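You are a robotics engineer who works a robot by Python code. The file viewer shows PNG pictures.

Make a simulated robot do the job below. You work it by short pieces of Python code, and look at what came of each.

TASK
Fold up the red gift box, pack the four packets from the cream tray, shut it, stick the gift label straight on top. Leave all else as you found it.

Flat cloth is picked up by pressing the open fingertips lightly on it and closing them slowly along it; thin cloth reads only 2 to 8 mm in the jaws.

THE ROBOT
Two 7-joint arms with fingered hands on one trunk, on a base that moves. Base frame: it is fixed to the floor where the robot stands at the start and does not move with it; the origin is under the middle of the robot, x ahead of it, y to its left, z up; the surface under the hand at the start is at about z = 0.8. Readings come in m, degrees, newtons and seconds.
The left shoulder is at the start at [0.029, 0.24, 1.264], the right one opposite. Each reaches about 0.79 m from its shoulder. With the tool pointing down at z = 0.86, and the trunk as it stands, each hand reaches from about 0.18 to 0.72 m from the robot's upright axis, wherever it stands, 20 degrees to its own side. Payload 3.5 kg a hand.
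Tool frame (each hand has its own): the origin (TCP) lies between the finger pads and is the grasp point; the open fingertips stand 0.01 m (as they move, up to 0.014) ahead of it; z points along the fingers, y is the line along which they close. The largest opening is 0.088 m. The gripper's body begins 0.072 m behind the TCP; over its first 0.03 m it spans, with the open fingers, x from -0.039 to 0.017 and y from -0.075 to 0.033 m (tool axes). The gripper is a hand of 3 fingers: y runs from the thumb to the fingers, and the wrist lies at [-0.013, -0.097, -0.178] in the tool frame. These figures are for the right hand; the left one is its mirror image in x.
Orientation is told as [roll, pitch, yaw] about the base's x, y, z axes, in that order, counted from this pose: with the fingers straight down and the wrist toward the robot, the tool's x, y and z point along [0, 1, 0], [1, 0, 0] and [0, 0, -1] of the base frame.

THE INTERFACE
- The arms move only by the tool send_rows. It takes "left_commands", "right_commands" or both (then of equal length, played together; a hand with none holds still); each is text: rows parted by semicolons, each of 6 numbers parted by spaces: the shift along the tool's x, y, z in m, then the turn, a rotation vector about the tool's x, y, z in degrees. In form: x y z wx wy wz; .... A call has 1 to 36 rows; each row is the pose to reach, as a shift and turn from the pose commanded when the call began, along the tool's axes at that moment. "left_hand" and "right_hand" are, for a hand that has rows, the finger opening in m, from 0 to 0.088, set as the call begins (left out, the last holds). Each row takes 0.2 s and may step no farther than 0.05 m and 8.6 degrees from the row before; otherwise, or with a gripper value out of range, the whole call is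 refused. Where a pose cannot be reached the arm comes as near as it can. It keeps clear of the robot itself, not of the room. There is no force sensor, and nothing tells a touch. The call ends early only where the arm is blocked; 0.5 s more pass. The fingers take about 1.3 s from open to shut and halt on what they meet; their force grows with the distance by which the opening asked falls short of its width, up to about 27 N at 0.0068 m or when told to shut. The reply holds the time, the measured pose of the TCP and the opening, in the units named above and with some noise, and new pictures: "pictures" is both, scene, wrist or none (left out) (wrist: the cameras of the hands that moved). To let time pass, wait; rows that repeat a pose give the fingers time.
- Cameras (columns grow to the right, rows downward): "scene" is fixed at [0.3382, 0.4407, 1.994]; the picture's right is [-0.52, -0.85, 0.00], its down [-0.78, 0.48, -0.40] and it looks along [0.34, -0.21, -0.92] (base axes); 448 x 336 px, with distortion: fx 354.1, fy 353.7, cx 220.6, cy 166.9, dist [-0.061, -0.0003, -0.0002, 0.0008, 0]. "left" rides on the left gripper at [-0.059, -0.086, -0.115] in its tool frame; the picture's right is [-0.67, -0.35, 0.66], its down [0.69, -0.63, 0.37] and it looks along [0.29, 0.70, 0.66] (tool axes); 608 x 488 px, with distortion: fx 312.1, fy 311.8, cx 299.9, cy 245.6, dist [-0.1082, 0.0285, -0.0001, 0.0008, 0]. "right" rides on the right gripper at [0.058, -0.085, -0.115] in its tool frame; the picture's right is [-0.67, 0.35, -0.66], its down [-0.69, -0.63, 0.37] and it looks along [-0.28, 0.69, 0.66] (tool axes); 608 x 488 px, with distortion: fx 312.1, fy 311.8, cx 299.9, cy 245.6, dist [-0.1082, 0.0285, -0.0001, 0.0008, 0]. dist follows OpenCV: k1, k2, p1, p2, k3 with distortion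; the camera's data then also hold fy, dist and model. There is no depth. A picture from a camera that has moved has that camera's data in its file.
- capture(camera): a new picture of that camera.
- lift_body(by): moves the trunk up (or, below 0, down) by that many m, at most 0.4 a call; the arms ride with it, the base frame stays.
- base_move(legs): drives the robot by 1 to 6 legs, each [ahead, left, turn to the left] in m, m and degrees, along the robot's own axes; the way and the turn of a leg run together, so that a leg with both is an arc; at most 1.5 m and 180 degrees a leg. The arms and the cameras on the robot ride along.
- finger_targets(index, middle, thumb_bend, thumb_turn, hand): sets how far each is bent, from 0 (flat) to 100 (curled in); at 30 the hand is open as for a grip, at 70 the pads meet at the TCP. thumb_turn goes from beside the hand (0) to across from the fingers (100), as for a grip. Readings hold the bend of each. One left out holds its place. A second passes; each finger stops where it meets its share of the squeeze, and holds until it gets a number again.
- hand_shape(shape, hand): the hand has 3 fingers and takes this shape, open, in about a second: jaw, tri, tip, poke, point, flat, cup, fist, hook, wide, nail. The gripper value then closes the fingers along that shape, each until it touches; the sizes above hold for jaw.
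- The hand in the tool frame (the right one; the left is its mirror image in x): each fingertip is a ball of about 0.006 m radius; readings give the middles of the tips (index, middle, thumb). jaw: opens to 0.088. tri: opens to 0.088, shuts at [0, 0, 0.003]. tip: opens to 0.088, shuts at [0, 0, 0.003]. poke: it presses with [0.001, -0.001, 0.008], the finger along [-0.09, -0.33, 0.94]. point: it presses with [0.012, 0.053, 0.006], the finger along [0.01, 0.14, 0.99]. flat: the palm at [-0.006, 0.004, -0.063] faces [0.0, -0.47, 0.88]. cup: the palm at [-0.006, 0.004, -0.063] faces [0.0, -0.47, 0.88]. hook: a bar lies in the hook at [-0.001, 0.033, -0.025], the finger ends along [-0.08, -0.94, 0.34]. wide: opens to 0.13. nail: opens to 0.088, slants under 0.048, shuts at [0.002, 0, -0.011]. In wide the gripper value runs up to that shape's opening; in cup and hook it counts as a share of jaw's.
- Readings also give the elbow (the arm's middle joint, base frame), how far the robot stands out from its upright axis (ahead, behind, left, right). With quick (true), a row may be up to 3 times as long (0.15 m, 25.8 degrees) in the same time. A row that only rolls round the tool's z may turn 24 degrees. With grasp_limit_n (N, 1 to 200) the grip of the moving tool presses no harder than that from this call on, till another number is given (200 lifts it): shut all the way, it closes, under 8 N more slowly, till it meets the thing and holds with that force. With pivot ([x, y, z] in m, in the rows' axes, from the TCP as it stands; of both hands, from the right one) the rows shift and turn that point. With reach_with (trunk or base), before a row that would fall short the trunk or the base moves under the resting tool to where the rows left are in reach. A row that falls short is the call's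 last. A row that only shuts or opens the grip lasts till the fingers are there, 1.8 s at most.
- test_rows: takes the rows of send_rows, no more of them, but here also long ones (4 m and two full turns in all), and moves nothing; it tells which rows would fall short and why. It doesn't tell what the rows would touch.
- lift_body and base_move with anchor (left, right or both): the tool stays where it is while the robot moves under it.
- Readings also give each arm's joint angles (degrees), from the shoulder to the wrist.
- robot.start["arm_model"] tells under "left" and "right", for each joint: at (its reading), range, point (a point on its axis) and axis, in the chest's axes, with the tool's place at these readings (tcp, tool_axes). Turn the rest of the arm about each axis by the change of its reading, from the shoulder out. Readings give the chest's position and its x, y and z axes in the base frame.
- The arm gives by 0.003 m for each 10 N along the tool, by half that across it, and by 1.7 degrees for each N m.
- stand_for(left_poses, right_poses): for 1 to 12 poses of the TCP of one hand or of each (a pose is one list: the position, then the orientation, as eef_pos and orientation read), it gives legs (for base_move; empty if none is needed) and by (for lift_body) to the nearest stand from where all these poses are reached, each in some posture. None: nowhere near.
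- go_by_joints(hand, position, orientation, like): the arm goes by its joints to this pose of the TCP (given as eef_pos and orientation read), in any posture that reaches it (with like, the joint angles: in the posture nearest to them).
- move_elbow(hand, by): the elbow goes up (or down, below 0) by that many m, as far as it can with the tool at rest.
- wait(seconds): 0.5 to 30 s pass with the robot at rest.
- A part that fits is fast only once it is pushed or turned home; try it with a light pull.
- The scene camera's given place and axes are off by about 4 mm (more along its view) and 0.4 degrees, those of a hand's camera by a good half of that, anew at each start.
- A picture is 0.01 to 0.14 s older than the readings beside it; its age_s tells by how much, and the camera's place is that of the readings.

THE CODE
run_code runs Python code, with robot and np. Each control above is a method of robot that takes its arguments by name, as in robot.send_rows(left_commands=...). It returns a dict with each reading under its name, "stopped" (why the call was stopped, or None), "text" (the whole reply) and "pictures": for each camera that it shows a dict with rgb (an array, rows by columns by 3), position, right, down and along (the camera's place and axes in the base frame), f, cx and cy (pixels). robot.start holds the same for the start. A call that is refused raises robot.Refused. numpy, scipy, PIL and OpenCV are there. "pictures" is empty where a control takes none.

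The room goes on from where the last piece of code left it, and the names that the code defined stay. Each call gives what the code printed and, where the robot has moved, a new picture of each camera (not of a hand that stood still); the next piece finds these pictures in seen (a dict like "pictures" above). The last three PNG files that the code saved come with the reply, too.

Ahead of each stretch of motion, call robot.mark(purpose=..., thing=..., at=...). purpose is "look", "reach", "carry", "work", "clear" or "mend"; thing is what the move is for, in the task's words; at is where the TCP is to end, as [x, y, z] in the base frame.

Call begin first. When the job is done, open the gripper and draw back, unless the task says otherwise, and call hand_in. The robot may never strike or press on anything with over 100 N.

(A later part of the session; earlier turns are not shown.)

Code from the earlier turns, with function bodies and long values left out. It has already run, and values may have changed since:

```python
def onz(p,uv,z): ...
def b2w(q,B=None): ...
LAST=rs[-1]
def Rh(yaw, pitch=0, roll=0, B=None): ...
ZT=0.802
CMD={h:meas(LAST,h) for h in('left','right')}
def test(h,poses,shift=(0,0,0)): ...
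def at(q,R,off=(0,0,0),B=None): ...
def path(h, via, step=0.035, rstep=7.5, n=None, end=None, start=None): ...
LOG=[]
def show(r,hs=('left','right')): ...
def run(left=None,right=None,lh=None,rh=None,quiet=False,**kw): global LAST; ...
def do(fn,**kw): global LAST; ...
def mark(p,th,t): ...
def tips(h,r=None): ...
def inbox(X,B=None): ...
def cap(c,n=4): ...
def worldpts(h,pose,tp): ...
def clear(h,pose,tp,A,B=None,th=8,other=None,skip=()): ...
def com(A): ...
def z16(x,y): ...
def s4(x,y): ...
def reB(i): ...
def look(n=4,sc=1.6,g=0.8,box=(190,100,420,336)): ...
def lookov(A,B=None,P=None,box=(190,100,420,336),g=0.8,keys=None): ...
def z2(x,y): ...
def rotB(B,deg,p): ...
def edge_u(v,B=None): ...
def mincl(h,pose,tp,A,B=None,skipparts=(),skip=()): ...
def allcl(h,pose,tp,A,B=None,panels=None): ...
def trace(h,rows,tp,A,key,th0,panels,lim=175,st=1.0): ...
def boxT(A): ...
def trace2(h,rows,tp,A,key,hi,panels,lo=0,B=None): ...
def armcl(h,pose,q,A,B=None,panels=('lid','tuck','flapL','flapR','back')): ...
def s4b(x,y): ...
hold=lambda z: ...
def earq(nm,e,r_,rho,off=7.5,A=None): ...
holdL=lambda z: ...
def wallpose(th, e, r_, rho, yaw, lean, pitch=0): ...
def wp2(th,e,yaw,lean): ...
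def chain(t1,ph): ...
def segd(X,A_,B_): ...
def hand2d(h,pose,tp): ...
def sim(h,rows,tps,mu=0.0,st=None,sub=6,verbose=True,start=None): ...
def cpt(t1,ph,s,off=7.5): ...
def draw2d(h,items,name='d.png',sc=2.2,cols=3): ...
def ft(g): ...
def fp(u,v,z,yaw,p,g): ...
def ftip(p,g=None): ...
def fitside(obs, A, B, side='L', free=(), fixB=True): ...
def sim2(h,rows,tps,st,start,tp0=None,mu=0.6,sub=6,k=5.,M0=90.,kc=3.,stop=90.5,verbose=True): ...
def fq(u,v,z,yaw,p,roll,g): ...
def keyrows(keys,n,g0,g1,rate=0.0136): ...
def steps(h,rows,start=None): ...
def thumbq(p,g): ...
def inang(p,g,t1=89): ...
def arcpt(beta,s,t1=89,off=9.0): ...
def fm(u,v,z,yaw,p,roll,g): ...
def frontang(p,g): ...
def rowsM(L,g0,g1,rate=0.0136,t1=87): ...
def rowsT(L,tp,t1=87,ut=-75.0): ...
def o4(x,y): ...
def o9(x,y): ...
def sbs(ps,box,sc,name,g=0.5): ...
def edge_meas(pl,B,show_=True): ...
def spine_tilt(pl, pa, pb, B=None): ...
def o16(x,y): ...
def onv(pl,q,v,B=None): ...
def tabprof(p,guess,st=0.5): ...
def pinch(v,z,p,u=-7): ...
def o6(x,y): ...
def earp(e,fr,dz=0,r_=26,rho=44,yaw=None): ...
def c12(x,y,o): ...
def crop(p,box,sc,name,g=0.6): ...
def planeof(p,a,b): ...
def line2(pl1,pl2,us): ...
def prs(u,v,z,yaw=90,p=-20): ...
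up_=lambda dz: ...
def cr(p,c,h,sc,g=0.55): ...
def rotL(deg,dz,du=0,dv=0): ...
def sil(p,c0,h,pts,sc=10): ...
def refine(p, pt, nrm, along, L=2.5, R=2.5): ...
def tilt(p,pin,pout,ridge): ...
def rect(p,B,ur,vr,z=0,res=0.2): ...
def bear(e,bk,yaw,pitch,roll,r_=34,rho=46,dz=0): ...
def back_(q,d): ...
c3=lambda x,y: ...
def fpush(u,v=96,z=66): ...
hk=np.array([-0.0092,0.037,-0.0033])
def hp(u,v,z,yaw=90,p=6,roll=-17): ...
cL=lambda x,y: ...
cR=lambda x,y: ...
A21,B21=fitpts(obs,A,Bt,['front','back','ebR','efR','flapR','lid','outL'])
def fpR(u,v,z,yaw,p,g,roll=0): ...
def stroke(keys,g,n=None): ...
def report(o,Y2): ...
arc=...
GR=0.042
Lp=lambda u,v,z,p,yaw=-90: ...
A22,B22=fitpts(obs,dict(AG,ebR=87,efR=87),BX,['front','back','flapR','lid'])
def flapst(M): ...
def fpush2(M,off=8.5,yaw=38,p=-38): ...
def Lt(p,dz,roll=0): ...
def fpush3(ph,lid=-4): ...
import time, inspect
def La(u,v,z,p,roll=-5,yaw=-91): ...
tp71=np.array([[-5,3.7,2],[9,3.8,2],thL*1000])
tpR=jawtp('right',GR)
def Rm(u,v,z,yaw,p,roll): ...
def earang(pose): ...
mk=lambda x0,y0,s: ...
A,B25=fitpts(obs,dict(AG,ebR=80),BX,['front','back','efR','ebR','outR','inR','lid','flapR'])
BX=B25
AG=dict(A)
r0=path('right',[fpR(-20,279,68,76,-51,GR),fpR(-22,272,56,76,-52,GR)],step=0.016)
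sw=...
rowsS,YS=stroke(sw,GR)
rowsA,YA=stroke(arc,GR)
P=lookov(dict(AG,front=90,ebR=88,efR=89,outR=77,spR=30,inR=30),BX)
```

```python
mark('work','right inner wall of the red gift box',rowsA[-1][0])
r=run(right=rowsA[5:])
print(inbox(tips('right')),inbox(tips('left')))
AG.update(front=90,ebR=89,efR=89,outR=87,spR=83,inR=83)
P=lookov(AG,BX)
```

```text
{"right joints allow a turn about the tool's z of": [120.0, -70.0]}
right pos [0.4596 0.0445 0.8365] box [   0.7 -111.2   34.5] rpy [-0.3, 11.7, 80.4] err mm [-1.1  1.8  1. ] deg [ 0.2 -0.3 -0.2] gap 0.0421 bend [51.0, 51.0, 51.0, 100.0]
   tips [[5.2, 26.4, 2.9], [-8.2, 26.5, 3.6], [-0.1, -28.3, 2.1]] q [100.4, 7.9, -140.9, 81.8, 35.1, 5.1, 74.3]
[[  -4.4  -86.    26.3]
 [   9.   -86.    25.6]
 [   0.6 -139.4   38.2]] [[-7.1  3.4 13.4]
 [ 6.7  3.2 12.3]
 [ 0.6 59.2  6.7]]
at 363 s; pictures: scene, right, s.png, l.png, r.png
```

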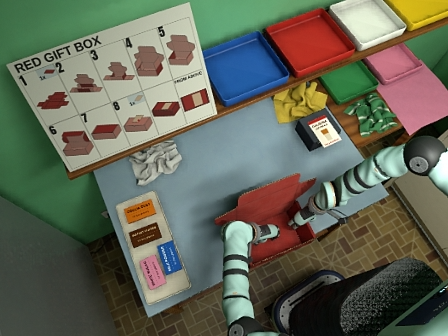

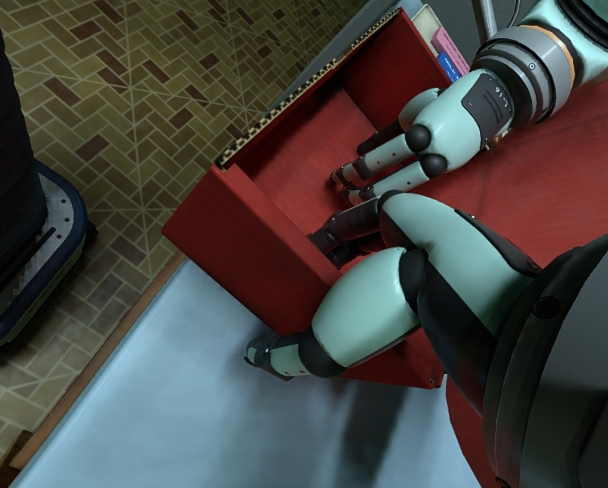

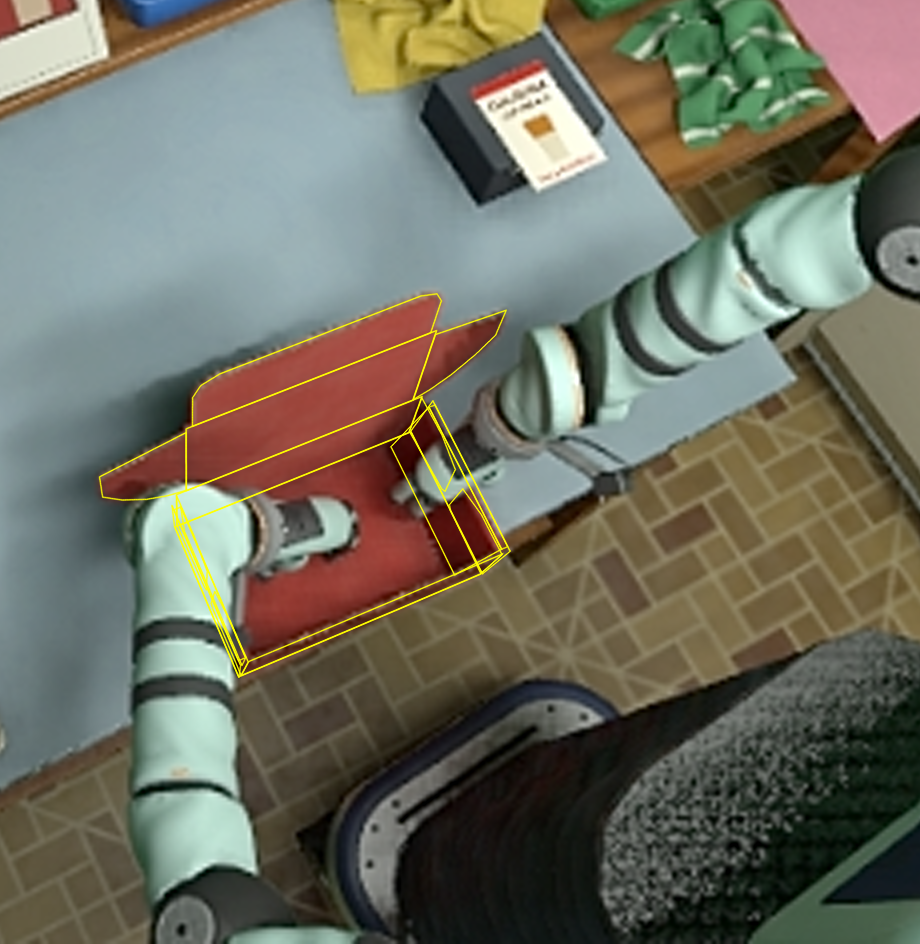

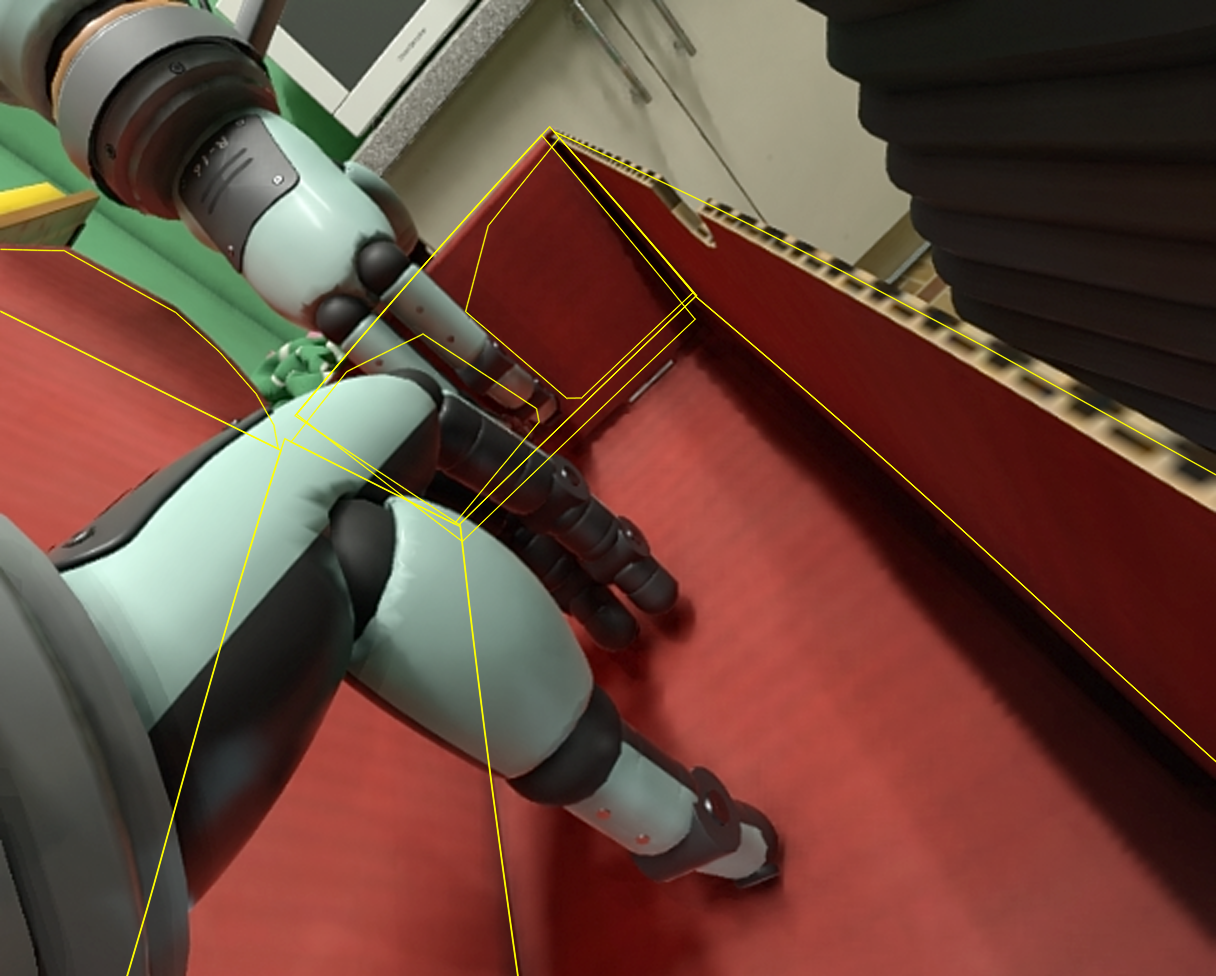

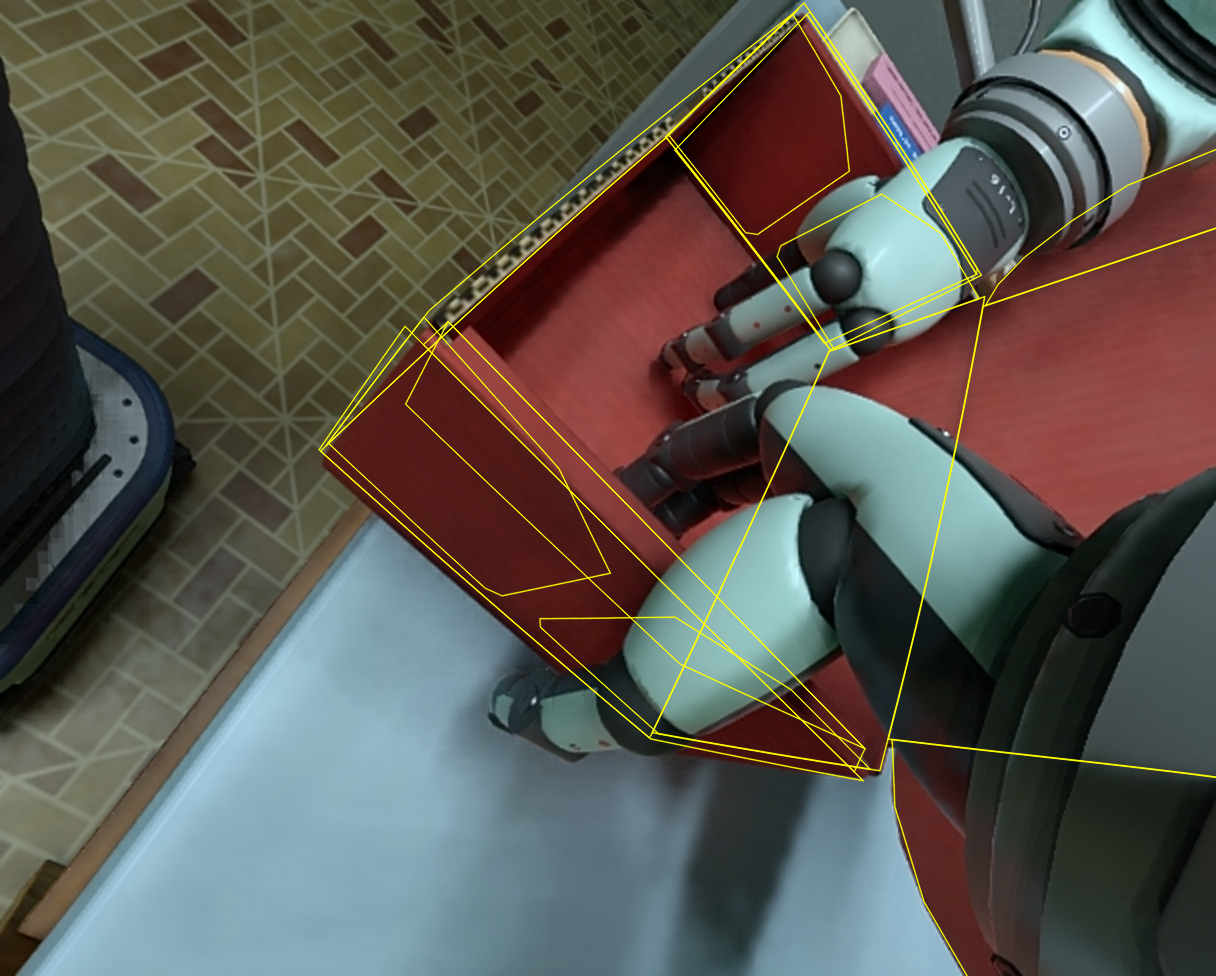

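```python
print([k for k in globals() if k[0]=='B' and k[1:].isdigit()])
for k in ['B19','B20','B21','B22','B23']:
    if k in globals(): print(k,globals()[k]['c'].round(4),round(np.degrees(globals()[k]['a']),2))
for r in LOG:
    if 255<r['clock']<322:
        print(round(r['clock'],1),'L',np.round(r['left_eef_pos'],4),np.round(r['left_orientation'],1),r['left_finger_gap'],r['left_bend'],np.round(np.array(r['left_fingertips'])[:,1]*1000,1),'R',np.round(r['right_eef_pos'],4),np.round(r['right_orientation'],0),r['right_shape'])
```

```text
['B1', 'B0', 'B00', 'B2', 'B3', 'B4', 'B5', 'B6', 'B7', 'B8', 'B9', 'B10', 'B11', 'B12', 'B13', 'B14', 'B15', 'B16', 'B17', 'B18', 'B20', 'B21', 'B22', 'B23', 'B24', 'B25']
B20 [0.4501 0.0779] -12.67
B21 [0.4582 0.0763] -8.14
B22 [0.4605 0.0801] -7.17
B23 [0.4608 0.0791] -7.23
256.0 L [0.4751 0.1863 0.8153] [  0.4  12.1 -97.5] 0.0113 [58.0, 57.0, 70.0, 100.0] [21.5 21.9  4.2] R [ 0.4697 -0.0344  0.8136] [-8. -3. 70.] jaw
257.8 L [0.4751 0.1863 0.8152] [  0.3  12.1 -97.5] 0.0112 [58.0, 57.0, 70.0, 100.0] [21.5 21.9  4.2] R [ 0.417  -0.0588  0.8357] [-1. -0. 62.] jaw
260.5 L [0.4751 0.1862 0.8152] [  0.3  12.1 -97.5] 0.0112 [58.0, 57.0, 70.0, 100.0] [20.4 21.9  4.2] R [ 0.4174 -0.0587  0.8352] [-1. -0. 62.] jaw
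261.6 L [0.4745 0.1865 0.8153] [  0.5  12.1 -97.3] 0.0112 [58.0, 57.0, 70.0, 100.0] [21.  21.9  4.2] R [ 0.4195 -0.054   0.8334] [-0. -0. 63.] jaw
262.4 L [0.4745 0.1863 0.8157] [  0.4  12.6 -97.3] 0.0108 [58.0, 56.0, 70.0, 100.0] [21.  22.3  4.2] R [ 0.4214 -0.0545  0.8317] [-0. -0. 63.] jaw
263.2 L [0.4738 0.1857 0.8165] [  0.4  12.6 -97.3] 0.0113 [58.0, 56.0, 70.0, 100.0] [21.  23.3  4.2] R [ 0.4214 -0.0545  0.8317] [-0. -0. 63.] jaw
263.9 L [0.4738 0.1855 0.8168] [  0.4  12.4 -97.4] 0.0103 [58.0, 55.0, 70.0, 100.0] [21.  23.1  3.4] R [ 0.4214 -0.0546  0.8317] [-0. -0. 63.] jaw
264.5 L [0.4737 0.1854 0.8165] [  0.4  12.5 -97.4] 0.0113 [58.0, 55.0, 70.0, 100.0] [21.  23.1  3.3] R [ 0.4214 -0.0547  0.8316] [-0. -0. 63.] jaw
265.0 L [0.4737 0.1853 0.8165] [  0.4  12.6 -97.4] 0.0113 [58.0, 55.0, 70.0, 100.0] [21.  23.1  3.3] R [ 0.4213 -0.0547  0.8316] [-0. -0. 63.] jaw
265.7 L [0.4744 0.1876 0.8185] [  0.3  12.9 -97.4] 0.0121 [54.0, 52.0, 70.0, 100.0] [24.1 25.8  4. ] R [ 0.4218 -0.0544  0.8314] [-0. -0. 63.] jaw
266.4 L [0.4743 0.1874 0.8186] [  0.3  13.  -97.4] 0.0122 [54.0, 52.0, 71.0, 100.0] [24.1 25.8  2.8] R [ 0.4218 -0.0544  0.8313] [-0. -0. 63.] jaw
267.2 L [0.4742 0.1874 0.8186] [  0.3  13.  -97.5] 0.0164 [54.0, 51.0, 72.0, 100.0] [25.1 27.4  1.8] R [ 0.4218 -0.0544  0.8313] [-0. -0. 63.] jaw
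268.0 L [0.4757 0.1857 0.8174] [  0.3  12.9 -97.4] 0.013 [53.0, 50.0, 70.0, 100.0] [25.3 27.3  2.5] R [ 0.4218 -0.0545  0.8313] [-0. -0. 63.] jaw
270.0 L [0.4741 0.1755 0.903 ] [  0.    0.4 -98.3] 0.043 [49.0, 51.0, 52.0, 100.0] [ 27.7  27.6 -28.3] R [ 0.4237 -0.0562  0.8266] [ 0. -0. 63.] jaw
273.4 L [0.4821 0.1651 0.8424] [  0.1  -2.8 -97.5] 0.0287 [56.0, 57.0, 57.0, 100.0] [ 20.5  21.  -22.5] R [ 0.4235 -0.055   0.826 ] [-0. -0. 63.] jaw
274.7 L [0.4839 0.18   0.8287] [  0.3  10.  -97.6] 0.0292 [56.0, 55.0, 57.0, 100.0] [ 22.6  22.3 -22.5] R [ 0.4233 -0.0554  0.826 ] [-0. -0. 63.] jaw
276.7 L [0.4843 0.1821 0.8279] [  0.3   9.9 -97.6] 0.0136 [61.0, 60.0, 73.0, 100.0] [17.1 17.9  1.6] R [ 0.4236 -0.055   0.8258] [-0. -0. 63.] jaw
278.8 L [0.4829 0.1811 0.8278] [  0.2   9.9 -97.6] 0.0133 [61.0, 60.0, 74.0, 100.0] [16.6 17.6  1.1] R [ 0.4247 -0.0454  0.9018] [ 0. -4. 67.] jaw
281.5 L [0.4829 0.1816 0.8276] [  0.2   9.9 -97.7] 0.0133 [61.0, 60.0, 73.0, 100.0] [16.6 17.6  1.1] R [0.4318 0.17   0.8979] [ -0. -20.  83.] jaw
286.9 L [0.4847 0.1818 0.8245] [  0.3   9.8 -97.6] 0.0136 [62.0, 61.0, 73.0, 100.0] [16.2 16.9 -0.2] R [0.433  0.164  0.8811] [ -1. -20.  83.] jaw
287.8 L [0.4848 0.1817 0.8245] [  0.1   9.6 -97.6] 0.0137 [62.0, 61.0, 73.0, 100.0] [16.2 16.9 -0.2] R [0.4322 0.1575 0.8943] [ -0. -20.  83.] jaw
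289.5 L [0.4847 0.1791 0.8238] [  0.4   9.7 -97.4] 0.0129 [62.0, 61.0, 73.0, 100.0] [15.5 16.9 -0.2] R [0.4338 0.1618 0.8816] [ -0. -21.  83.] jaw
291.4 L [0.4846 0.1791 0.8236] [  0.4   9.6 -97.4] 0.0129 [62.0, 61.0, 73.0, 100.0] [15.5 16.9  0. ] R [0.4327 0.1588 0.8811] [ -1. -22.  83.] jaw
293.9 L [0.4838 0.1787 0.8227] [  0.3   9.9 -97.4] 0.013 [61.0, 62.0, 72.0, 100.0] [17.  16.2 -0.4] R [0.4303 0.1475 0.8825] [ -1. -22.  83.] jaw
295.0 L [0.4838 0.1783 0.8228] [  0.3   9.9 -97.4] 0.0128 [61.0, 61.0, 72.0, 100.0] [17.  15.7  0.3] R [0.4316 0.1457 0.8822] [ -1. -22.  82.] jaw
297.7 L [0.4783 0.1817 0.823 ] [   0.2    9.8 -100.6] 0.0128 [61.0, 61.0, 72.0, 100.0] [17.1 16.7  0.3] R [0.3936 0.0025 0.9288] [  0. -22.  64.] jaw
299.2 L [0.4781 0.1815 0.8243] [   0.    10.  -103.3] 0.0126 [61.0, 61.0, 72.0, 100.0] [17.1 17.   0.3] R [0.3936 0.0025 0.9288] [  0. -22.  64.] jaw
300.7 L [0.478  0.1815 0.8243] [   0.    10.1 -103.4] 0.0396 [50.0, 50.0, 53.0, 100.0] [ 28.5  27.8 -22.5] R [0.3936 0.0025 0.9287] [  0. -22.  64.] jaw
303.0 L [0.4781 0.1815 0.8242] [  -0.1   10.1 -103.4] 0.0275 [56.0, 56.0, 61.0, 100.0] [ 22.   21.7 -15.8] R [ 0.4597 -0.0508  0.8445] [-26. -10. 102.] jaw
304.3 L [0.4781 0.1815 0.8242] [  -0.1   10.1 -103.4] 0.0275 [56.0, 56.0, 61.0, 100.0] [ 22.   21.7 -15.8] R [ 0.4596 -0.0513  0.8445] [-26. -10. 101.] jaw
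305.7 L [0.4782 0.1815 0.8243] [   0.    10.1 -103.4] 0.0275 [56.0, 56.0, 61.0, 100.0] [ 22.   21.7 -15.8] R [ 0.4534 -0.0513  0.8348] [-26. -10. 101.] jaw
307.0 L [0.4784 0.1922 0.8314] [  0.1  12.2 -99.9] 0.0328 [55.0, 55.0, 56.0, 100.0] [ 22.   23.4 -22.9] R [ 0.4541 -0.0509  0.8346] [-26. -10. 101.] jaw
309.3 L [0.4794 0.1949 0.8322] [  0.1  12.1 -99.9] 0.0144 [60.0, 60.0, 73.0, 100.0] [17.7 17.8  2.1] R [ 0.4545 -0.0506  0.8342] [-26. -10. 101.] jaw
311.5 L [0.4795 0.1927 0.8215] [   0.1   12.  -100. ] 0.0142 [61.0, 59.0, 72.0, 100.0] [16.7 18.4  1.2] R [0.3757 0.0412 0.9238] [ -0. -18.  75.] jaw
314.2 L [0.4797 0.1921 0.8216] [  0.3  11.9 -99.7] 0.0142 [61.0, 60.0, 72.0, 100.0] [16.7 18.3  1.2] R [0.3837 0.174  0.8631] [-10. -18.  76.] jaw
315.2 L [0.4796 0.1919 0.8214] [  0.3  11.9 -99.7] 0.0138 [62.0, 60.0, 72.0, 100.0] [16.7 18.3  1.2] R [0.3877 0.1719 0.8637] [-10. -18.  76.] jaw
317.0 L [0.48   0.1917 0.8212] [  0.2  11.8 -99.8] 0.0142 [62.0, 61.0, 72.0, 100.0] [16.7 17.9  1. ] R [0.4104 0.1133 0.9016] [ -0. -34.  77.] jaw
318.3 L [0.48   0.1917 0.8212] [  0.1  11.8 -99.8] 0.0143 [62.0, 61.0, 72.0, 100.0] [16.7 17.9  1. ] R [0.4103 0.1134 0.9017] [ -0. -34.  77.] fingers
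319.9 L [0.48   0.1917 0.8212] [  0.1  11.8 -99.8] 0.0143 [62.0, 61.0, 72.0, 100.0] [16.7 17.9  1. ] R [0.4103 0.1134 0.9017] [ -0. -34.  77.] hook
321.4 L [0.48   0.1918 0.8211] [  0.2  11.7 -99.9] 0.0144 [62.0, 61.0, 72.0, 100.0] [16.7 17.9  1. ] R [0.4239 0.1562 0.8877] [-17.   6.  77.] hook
at 363 s; pictures: none, as the robot has not moved
```

```python
for r in LOG:
    if 306<r['clock']<333:
        B=B21 if r['clock']<326 else B22
        tl=tips('left',r);tr=tips('right',r)
        print(round(r['clock'],1),'L',inbox(np.array(r['left_eef_pos']),B),np.round(r['left_orientation'],1),r['left_finger_gap'],inbox(tl,B)[:,1:].tolist(),'R',inbox(np.array(r['right_eef_pos']),B),np.round(r['right_orientation'],0),r['right_shape'])
r=[r for r in LOG if r['right_shape']=='hook'][0];print(r['right_fingertips'],r['right_bend'],r['right_finger_gap'])
print([ (round(r['clock'],1),r['right_fingertips']) for r in LOG if r['right_shape']=='hook'])
print(hk)
```

```text
307.0 L [  3.6 117.6  29.4] [  0.1  12.2 -99.9] 0.0328 [[97.0, 21.6], [95.2, 21.1], [140.8, 30.7]] R [  14.  -126.4   32.6] [-26. -10. 101.] jaw
309.3 L [  4.2 120.5  30.2] [  0.1  12.1 -99.9] 0.0144 [[103.9, 23.6], [103.2, 24.4], [118.5, 29.4]] R [  14.4 -126.1   32.2] [-26. -10. 101.] jaw
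311.5 L [  4.6 118.3  19.5] [   0.1   12.  -100. ] 0.0142 [[102.5, 14.3], [100.4, 13.8], [117.1, 19.4]] R [-76.7 -46.4 121.8] [ -0. -18.  75.] jaw
314.2 L [  4.9 117.7  19.6] [  0.3  11.9 -99.7] 0.0142 [[101.9, 14.4], [99.9, 14.2], [116.5, 19.5]] R [-87.5  86.2  61.1] [-10. -18.  76.] jaw
315.2 L [  4.9 117.5  19.4] [  0.3  11.9 -99.7] 0.0138 [[101.7, 14.2], [99.7, 14.0], [116.3, 19.3]] R [-83.3  84.7  61.7] [-10. -18.  76.] jaw
317.0 L [  5.3 117.4  19.2] [  0.2  11.8 -99.8] 0.0142 [[101.6, 14.0], [99.8, 14.6], [116.8, 17.4]] R [-52.5  29.9  99.6] [ -0. -34.  77.] jaw
318.3 L [  5.3 117.4  19.2] [  0.1  11.8 -99.8] 0.0143 [[101.6, 14.0], [99.8, 14.6], [116.8, 17.4]] R [-52.6  30.   99.7] [ -0. -34.  77.] fingers
319.9 L [  5.3 117.4  19.2] [  0.1  11.8 -99.8] 0.0143 [[101.6, 14.0], [99.8, 14.6], [116.8, 17.4]] R [-52.6  30.   99.7] [ -0. -34.  77.] hook
321.4 L [  5.3 117.5  19.1] [  0.2  11.7 -99.9] 0.0144 [[101.7, 13.9], [99.9, 14.5], [116.9, 17.3]] R [-45.2  74.3  85.7] [-17.   6.  77.] hook
322.8 L [  4.8 117.6  16.8] [  0.3  11.9 -99.8] 0.0144 [[101.8, 11.6], [100.0, 12.2], [117.0, 15.0]] R [-47.4  74.9  74.7] [-17.   4.  77.] hook
324.1 L [  5.3 117.9  16.9] [  0.3  12.  -99.8] 0.0143 [[102.1, 11.6], [99.7, 11.4], [116.5, 16.4]] R [-47.9  73.3  68.5] [-18.  -3.  77.] hook
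326.4 L [  2.7 115.9  19. ] [ -0.1  12.3 -96.5] 0.0138 [[98.8, 13.2], [98.1, 13.3], [114.6, 17.0]] R [-73.2 -72.5 132.3] [ -0. -22.  64.] hook
328.1 L [  2.9 116.4  18.6] [  0.   12.4 -96.5] 0.0451 [[89.6, 9.7], [88.8, 9.2], [144.9, 22.6]] R [-74.6 -71.8 131.7] [ -0. -22.  64.] hook
329.0 L [  2.9 116.4  18.6] [  0.   12.4 -96.5] 0.0447 [[89.5, 9.8], [90.2, 9.6], [144.9, 22.6]] R [-74.6 -71.8 131.7] [ -0. -22.  64.] jaw
332.5 L [  -2.7 -136.8   35.7] [ -0.2  -1.9 -98.3] 0.0447 [[-164.9, 33.9], [-164.8, 33.5], [-108.2, 32.5]] R [ -36.6 -249.2  138.4] [ -0. -38.  40.] jaw
[[0.0072, 0.0278, -0.0141], [-0.0092, 0.0316, -0.0081], [0.0396, 0.0415, -0.0347]] [58.0, 51.0, 76.0, 17.0] 0.04
[(319.9, [[0.0072, 0.0278, -0.0141], [-0.0092, 0.0316, -0.0081], [0.0396, 0.0415, -0.0347]]), (321.4, [[0.0072, 0.0278, -0.0141], [-0.009, 0.031, -0.0079], [0.0413, 0.0404, -0.0347]]), (322.8, [[0.0073, 0.0267, -0.0156], [-0.0104, 0.0301, -0.01], [0.0413, 0.0404, -0.0347]]), (324.1, [[0.0063, 0.0284, -0.013], [-0.0094, 0.0322, -0.01], [0.0413, 0.0404, -0.0347]]), (326.4, [[0.0055, 0.0278, -0.0139], [-0.0094, 0.0314, -0.0095], [0.0413, 0.0404, -0.0347]]), (328.1, [[0.0055, 0.0278, -0.0139], [-0.0094, 0.0314, -0.0095], [0.0413, 0.0404, -0.0347]])]
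[-0.0092  0.037  -0.0033]
at 363 s; pictures: none, as the robot has not moved
```

```python
Rp=lambda u,v,z,p,yaw=90: at((u,v,z),Rh(yaw,p))
rows=path('right',[Rp(4,-119,28.5,12)],step=0.005)
print(len(rows))
mark('work','right inner wall of the red gift box (press out against the ears)',rows[-1][0])
r=run(right=rows,quiet=True)
print(inbox(tips('right')))
r=run(right=[rows[-1]],rh=0.0)
print(inbox(tips('right')),inbox(tips('left')))
AG.update(outR=89,spR=88,inR=90)
P=lookov(AG,BX)
```

```text
2
{"right joints allow a turn about the tool's z of": [120.0, -70.0]}
[[  -2.9  -87.1   22.5]
 [  10.1  -87.    22.4]
 [   2.1 -143.    35.4]]
{"right joints allow a turn about the tool's z of": [120.0, -70.0]}
right pos [0.4616 0.0381 0.8333] box [   3.7 -117.2   31.3] rpy [-0.2, 11.7, 80.5] err mm [-0.   1.8  2.8] deg [ 0.3 -0.2 -0.1] gap 0.029 bend [46.0, 46.0, 74.0, 100.0]
   tips [[5.2, 31.8, 2.5], [-9.5, 32.9, 3.3], [-0.1, -3.6, 0.8]] q [99.5, 8.6, -141.0, 81.6, 34.5, 5.1, 73.5]
[[  -1.4  -86.6   22.4]
 [  13.3  -85.7   21.4]
 [   3.8 -120.9   31.2]] [[-7.   3.3 13.4]
 [ 6.8  3.1 12.3]
 [ 1.1 60.   6.5]]
at 367 s; pictures: scene, right, s.png, l.png, r.png
```

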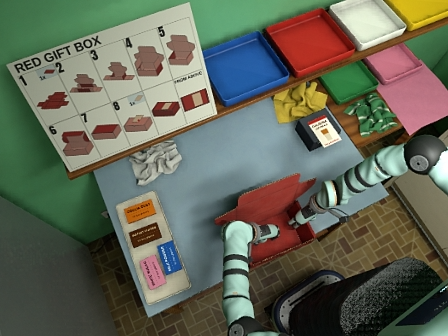

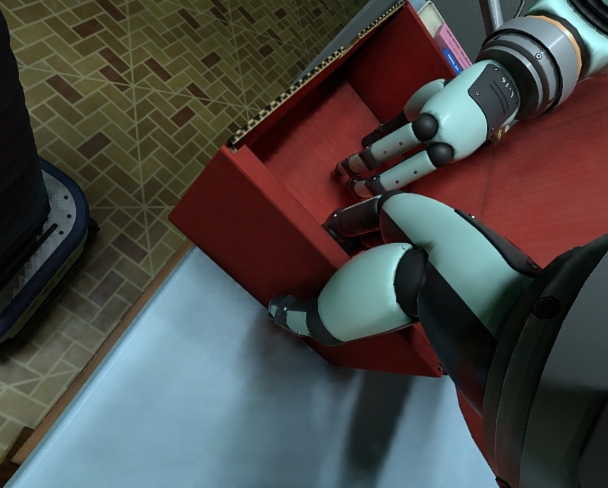

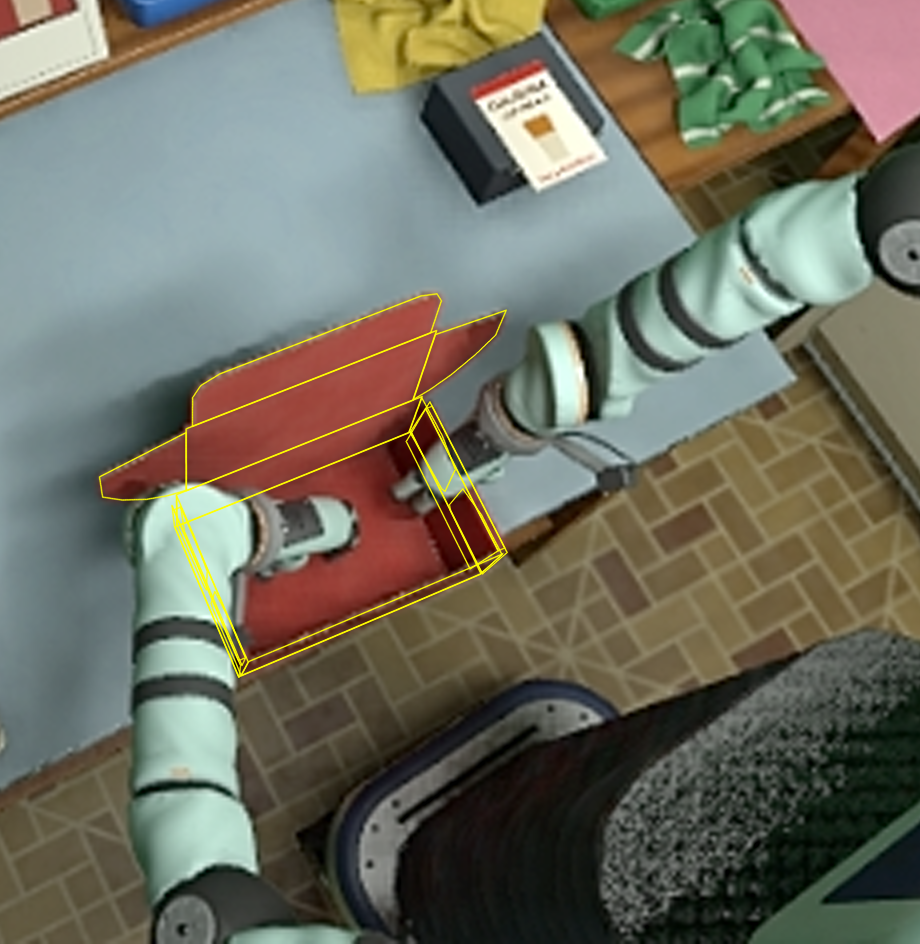

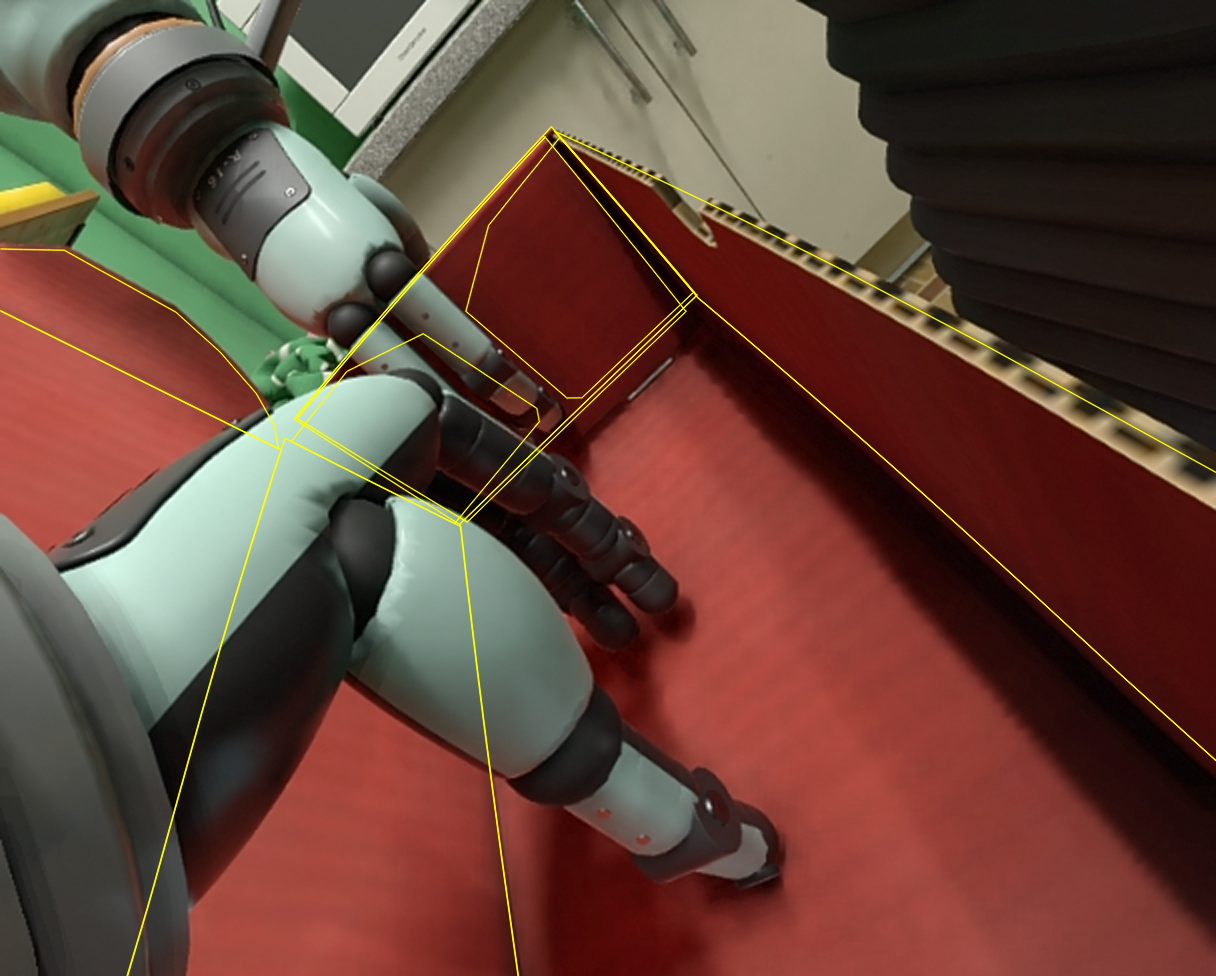

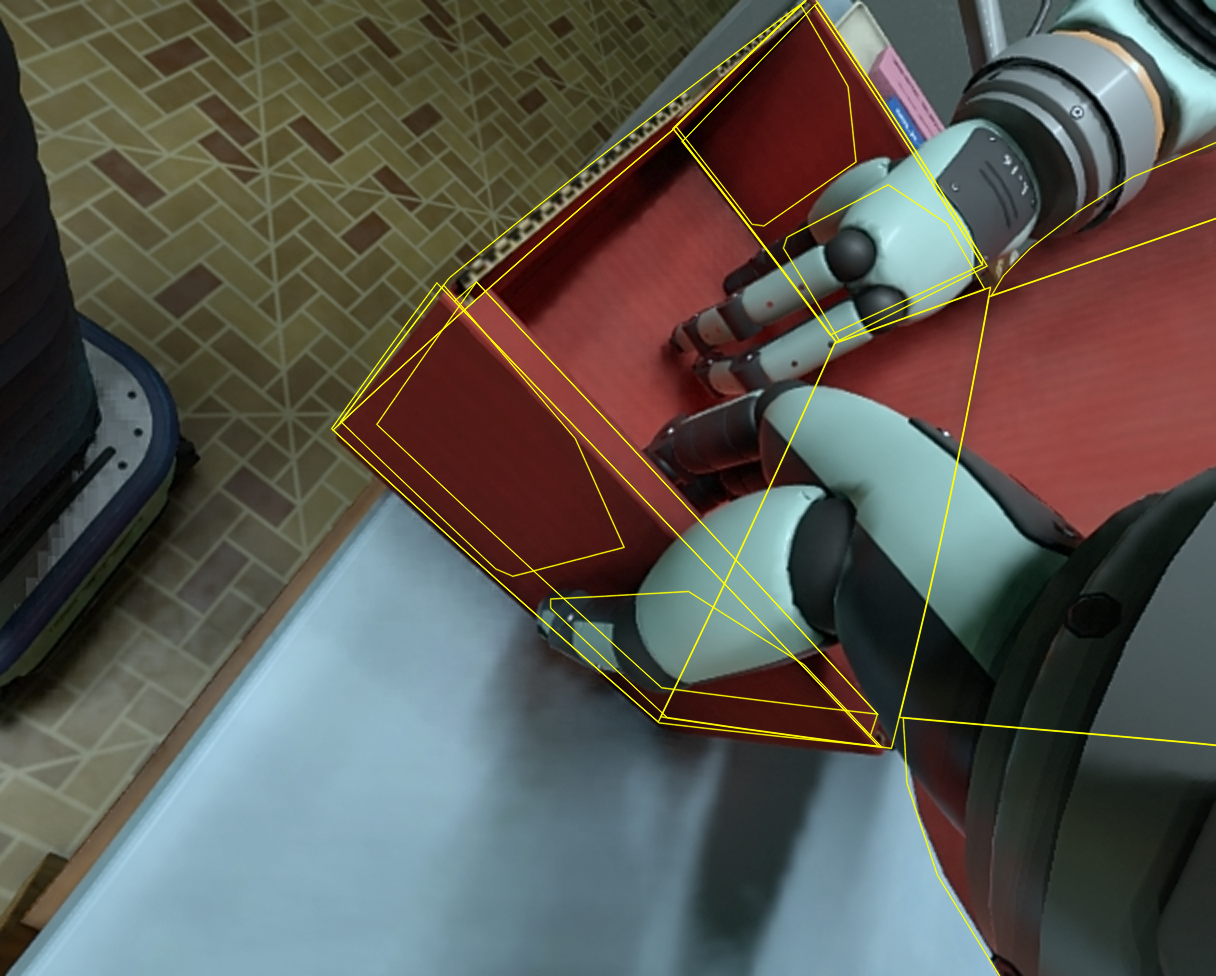

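```python
r=do('wait',seconds=1.5)
show(r,['right']);print(inbox(tips('right')))
P={c:cap(c,6) for c in('left','right')}
crop(P['left'],(180,50,380,260),5,'a.png',0.6)
crop(P['right'],(160,110,380,320),5,'b.png',0.7)
```

```text
right pos [0.4618 0.0347 0.8301] box [   4.4 -120.5   28.1] rpy [-0.1, 11.8, 80.4] err mm [ 0.2 -1.6 -0.4] deg [ 0.2 -0.1 -0.2] gap 0.0175 bend [56.0, 55.0, 76.0, 100.0]
   tips [[4.4, 20.9, 2.9], [-8.7, 22.9, 2.4], [-0.4, 3.7, -1.1]] q [99.4, 8.8, -141.1, 81.8, 34.5, 5.0, 73.5]
[[   0.1 -100.7   21. ]
 [  13.2  -98.7   21.1]
 [   4.8 -116.7   28.4]]
at 369 s; pictures: scene, right, a.png, b.png
```

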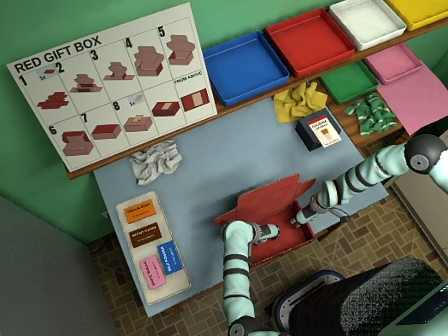

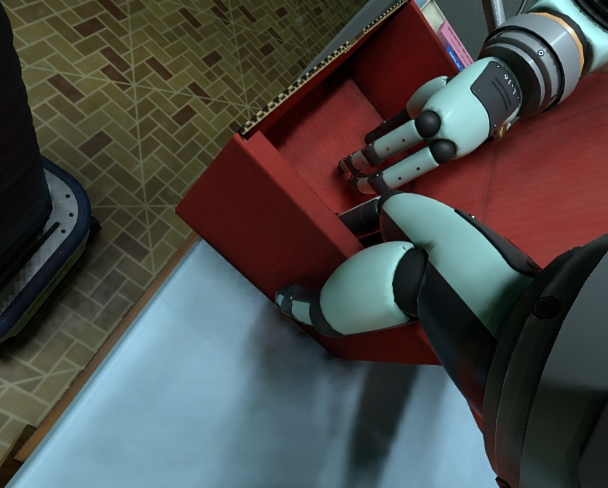

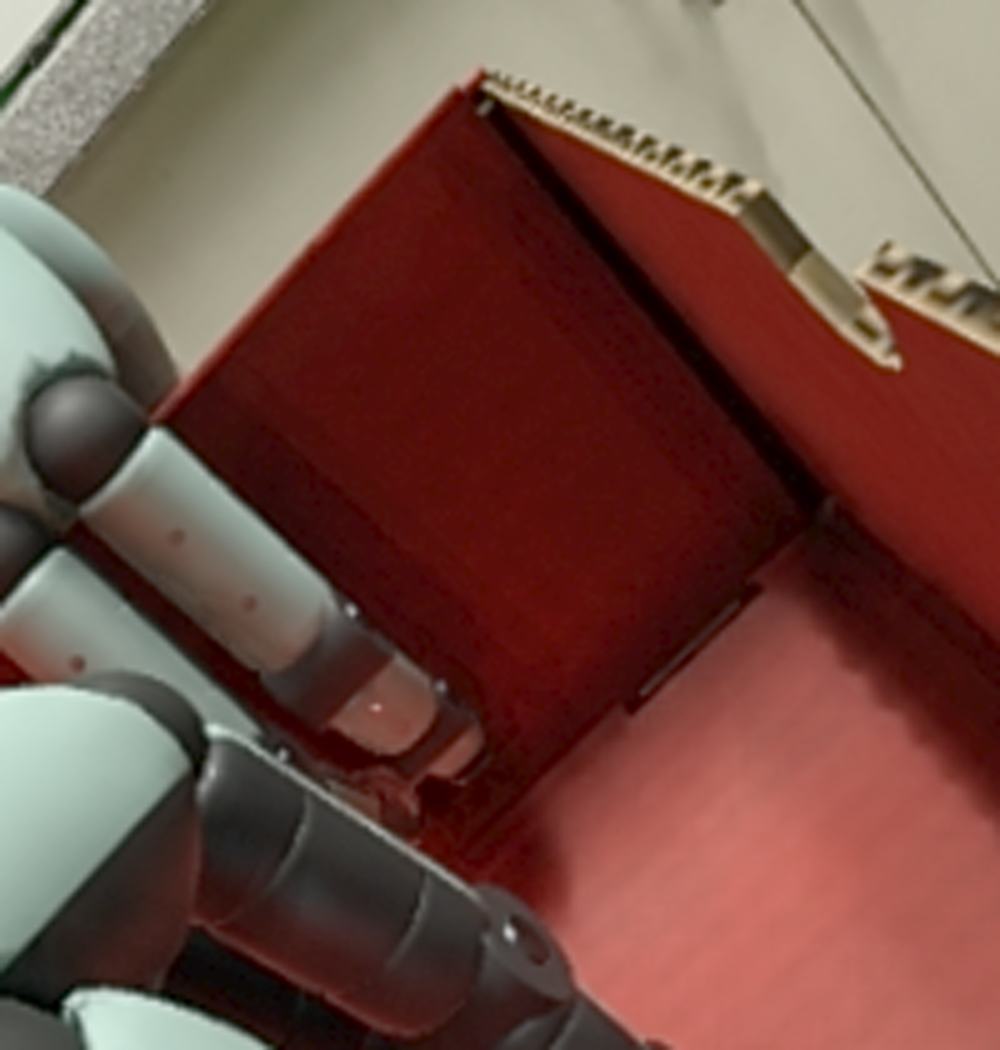

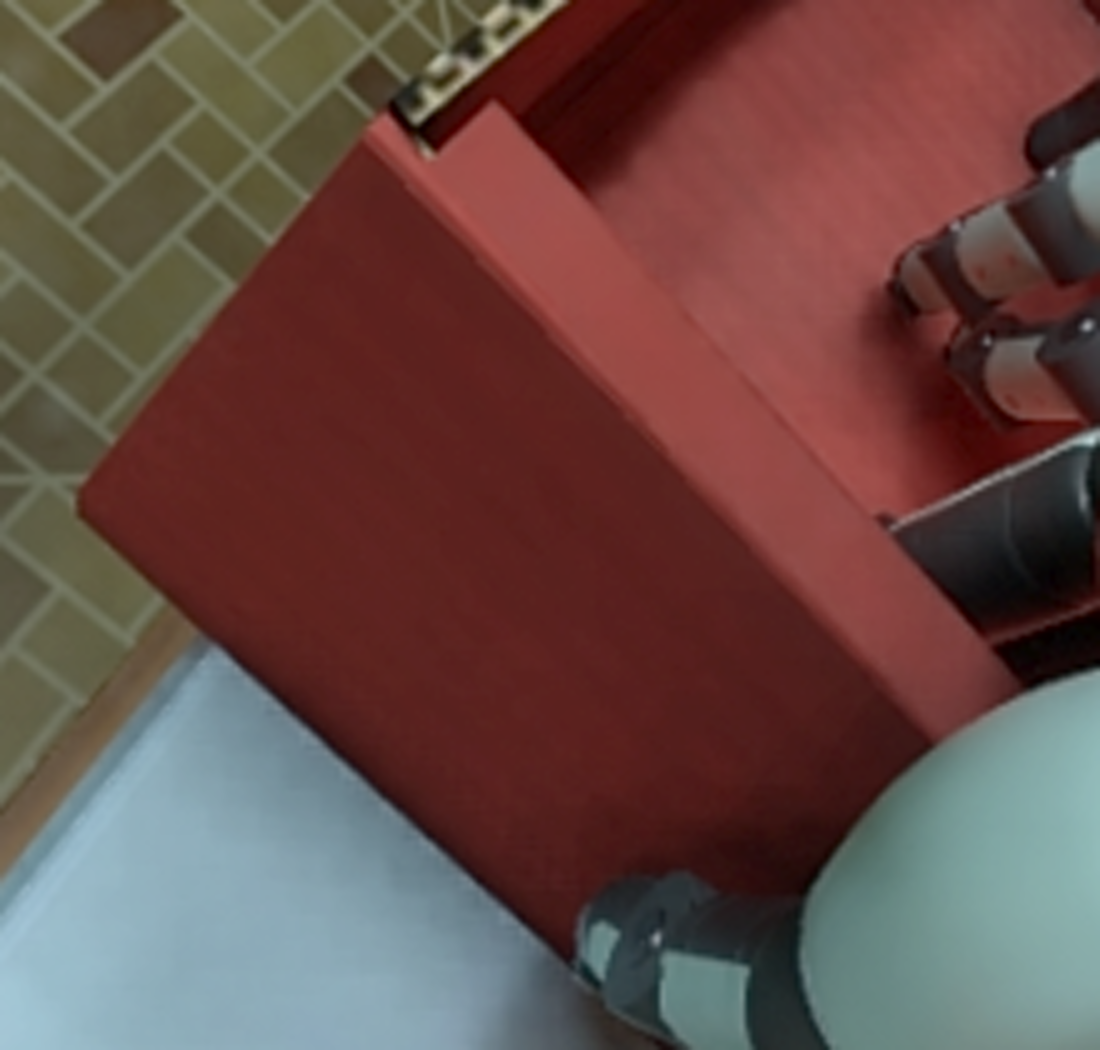

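```python
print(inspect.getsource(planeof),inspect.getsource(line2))
a_,b_=mk(180,50,5),mk(160,110,5)
L_,R_=P['left'],P['right']
plR_in=planeof(R_,b_(493,99),b_(1020,687));plR_out=planeof(R_,b_(366,135),b_(930,745))
plL_top=planeof(L_,a_(460,87),a_(152,412));plL_lo=planeof(L_,a_(468,98),a_(165,425))
print('inner edge',line2(plR_in,plL_lo,(-60,-30,0)))
print('inner edge/top',line2(plR_in,plL_top,(-60,-30,0)))
print('outer edge/top',line2(plR_out,plL_top,(-60,-30,0)))
print(inbox(R_['position']),inbox(L_['position']))
for z in(80,81,82): print(z,[inbox(onz(R_,b_(*q),ZT+z/1000)) for q in((493,99),(1020,687),(366,135),(930,745),(388,110))])
```

```text
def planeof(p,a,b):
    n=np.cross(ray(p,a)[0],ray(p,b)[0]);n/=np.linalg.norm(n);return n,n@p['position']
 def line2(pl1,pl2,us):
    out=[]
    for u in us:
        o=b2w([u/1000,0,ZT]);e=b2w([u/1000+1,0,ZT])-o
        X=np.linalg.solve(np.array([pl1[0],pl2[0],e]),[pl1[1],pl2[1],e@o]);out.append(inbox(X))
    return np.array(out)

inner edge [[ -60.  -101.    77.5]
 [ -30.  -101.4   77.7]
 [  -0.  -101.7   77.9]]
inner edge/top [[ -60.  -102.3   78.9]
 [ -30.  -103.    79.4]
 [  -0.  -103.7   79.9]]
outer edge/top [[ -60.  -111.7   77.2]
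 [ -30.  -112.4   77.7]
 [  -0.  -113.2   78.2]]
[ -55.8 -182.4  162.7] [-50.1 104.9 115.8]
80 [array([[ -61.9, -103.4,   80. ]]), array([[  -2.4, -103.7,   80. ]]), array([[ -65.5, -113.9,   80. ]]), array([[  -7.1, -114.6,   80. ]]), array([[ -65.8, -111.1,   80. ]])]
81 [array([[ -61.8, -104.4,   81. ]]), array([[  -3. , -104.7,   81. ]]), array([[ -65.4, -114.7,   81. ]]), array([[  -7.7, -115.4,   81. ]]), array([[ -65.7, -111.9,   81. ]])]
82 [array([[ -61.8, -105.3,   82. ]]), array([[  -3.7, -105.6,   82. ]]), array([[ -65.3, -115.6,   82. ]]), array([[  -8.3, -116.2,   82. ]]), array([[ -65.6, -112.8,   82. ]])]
at 369 s; pictures: none, as the robot has not moved
```

```python
hkL=np.array([0.0092,0.037,-0.0033])
def hpL(u,v,z,yaw=-90,p=6,roll=17,B=None): return at((u,v,z),Rh(yaw,p,roll,B),hkL,B)
SH=28
B26=dict(c=b2w([SH/1000,0.0015,ZT])[:2],a=BX['a'])
print(B26,[edge_u(v,B26) for v in(-112,0,112)])
tpHookL=np.array([[-7.2,27.8,-14.1],[9.2,31.6,-8.1],[-41,41,-34.7]])
tpRp=np.array(LAST['right_fingertips'])*1000
pR=at((4,-120,24),Rh(90,12),B=B26);WR=worldpts('right',pR,tpRp)
for q in[(-35,-85,112),(-35,-105.5,88.5),(-35,-105,82),(-40,-105,82)]:
    p=hpL(*q,B=B26);print(q,inbox(p[0],B26),clear('left',p,tpHookL,AG,B26,th=8,other=WR))
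ready=hpL(-35,-80,112,B=B26)
viaL=[La(-2,59,20,-9,yaw=-90),La(-3,48,65,-6,0,yaw=-90),La(-8,25,105,0,9,yaw=-90),ready]
rowsL=path('left',viaL,step=0.03,end=0.015)
print(len(rowsL),test('left',rowsL+[hpL(-35,-105.5,88.5,B=B26),hpL(-35,-104.3,56,p=1,B=B26)]))
for p in rowsL: print(inbox(p[0]),clear('left',p,tp71,AG,BX,th=8,other=WR),clear('left',p,tp71,AG,B26,th=8))
```

```text
{'c': array([0.5049, 0.1513]), 'a': np.float64(-0.16321349910298075)} [np.float64(-72.96960964483952), np.float64(-80.90247309155158), np.float64(-88.83533653826366)]
(-35, -85, 112) [-42.8 -47.6 110.1] []
(-35, -105.5, 88.5) [-42.8 -68.1  86.6] [(8, 'middle', 'spR', (-36, -206, -15))]
(-35, -105, 82) [-42.8 -67.6  80.1] [(3, 'middle', 'inR', (-36, -190, -8)), (3, 'middle', 'spR', (-36, -206, -8)), (6, 'index', 'inR', (-54, -189, -12)), (6, 'index', 'spR', (-55, -206, -13))]
(-40, -105, 82) [-47.8 -67.6  80.1] [(3, 'middle', 'inR', (-41, -190, -8)), (3, 'middle', 'spR', (-41, -206, -8)), (6, 'index', 'inR', (-59, -189, -12)), (6, 'index', 'spR', (-60, -206, -13)), (7, 'index', 'front', (-157, -96, 9))]
6 ['every row is in reach']
[-4.9  5.9 29.7] [] []
[-5.2  0.2 54.6] [] []
[-6.4 -9.5 78.3] [] []
[ -9.2 -23.1  98.3] [] []
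[-12.1 -33.6 107. ] [] []
[-14.8 -41.1 110.1] [] []
at 369 s; pictures: scene
```

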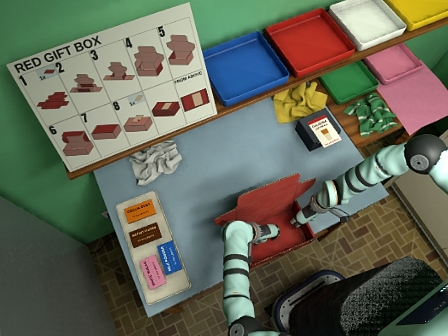

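```python
SH=35
B26=dict(c=b2w([SH/1000,0.0015,ZT])[:2],a=BX['a'])
ready=hpL(-35,-80,112,B=B26)
viaL=[La(-2,59,20,-9,yaw=-90),La(-1,48,65,-6,0,yaw=-90),La(-3,25,105,0,9,yaw=-90),ready]
rowsL=path('left',viaL,step=0.022,end=0.012)
c0=CMD['right']
rowsR=[c0]+[Rp(4+SH*f,-119,28.5,12) for f in(0.15,0.45,0.8,1.0)]+[Rp(4+SH,-119,25,12),Rp(4+SH,-119,21.5,12)]
print(len(rowsL),len(rowsR))
mark('reach','top of the right inner wall of the red gift box',ready[0])
r=run(left=rowsL,right=rowsR)
BX=B26
r=do('hand_shape',shape='hook',hand='left')
print(r['left_fingertips'],r['left_bend'],inbox(tips('right')),inbox(np.array(r['right_eef_pos'])))
P=lookov(AG,BX)
```

```text
7 7
{"left joints allow a turn about the tool's z of": [110.0, -120.0], "right joints allow a turn about the tool's z of": [70.0, -50.0]}
left pos [0.4645 0.1155 0.9123] box [ -6.  -40.4 110.3] rpy [17.1, 6.1, -99.4] err mm [1.9 0.4 0.2] deg [ 0.1 -0.1 -0.1] gap 0.0421 bend [71.0, 71.0, 38.0, 100.0]
   tips [[-5.0, 3.7, 1.9], [8.9, 3.8, 2.1], [3.0, -52.2, 0.3]] q [41.9, 45.2, -55.8, 108.0, 84.5, -66.7, -27.8]
right pos [0.496  0.0344 0.8285] box [  38.2 -115.3   26.5] rpy [-0.1, 11.4, 80.7] err mm [-0.2  3.8  5. ] deg [ 0.6 -0.2  0.1] gap 0.0096 bend [57.0, 56.0, 70.0, 100.0]
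   tips [[6.1, 19.5, 3.3], [-9.1, 21.5, 1.6], [0.1, 5.3, 1.1]] q [98.0, 6.9, -144.4, 72.1, 26.3, 14.4, 78.3]
[[-0.0071, 0.0277, -0.0145], [0.0092, 0.0321, -0.0079], [-0.0412, 0.0412, -0.0345]] [59.0, 51.0, 75.0, 15.0] [[  -2.9  -98.3   19.4]
 [  12.3  -96.    20.7]
 [   3.1 -111.8   24.4]] [   3.2 -116.8   26.5]
at 372 s; pictures: scene, right, left, s.png, l.png, r.png
```

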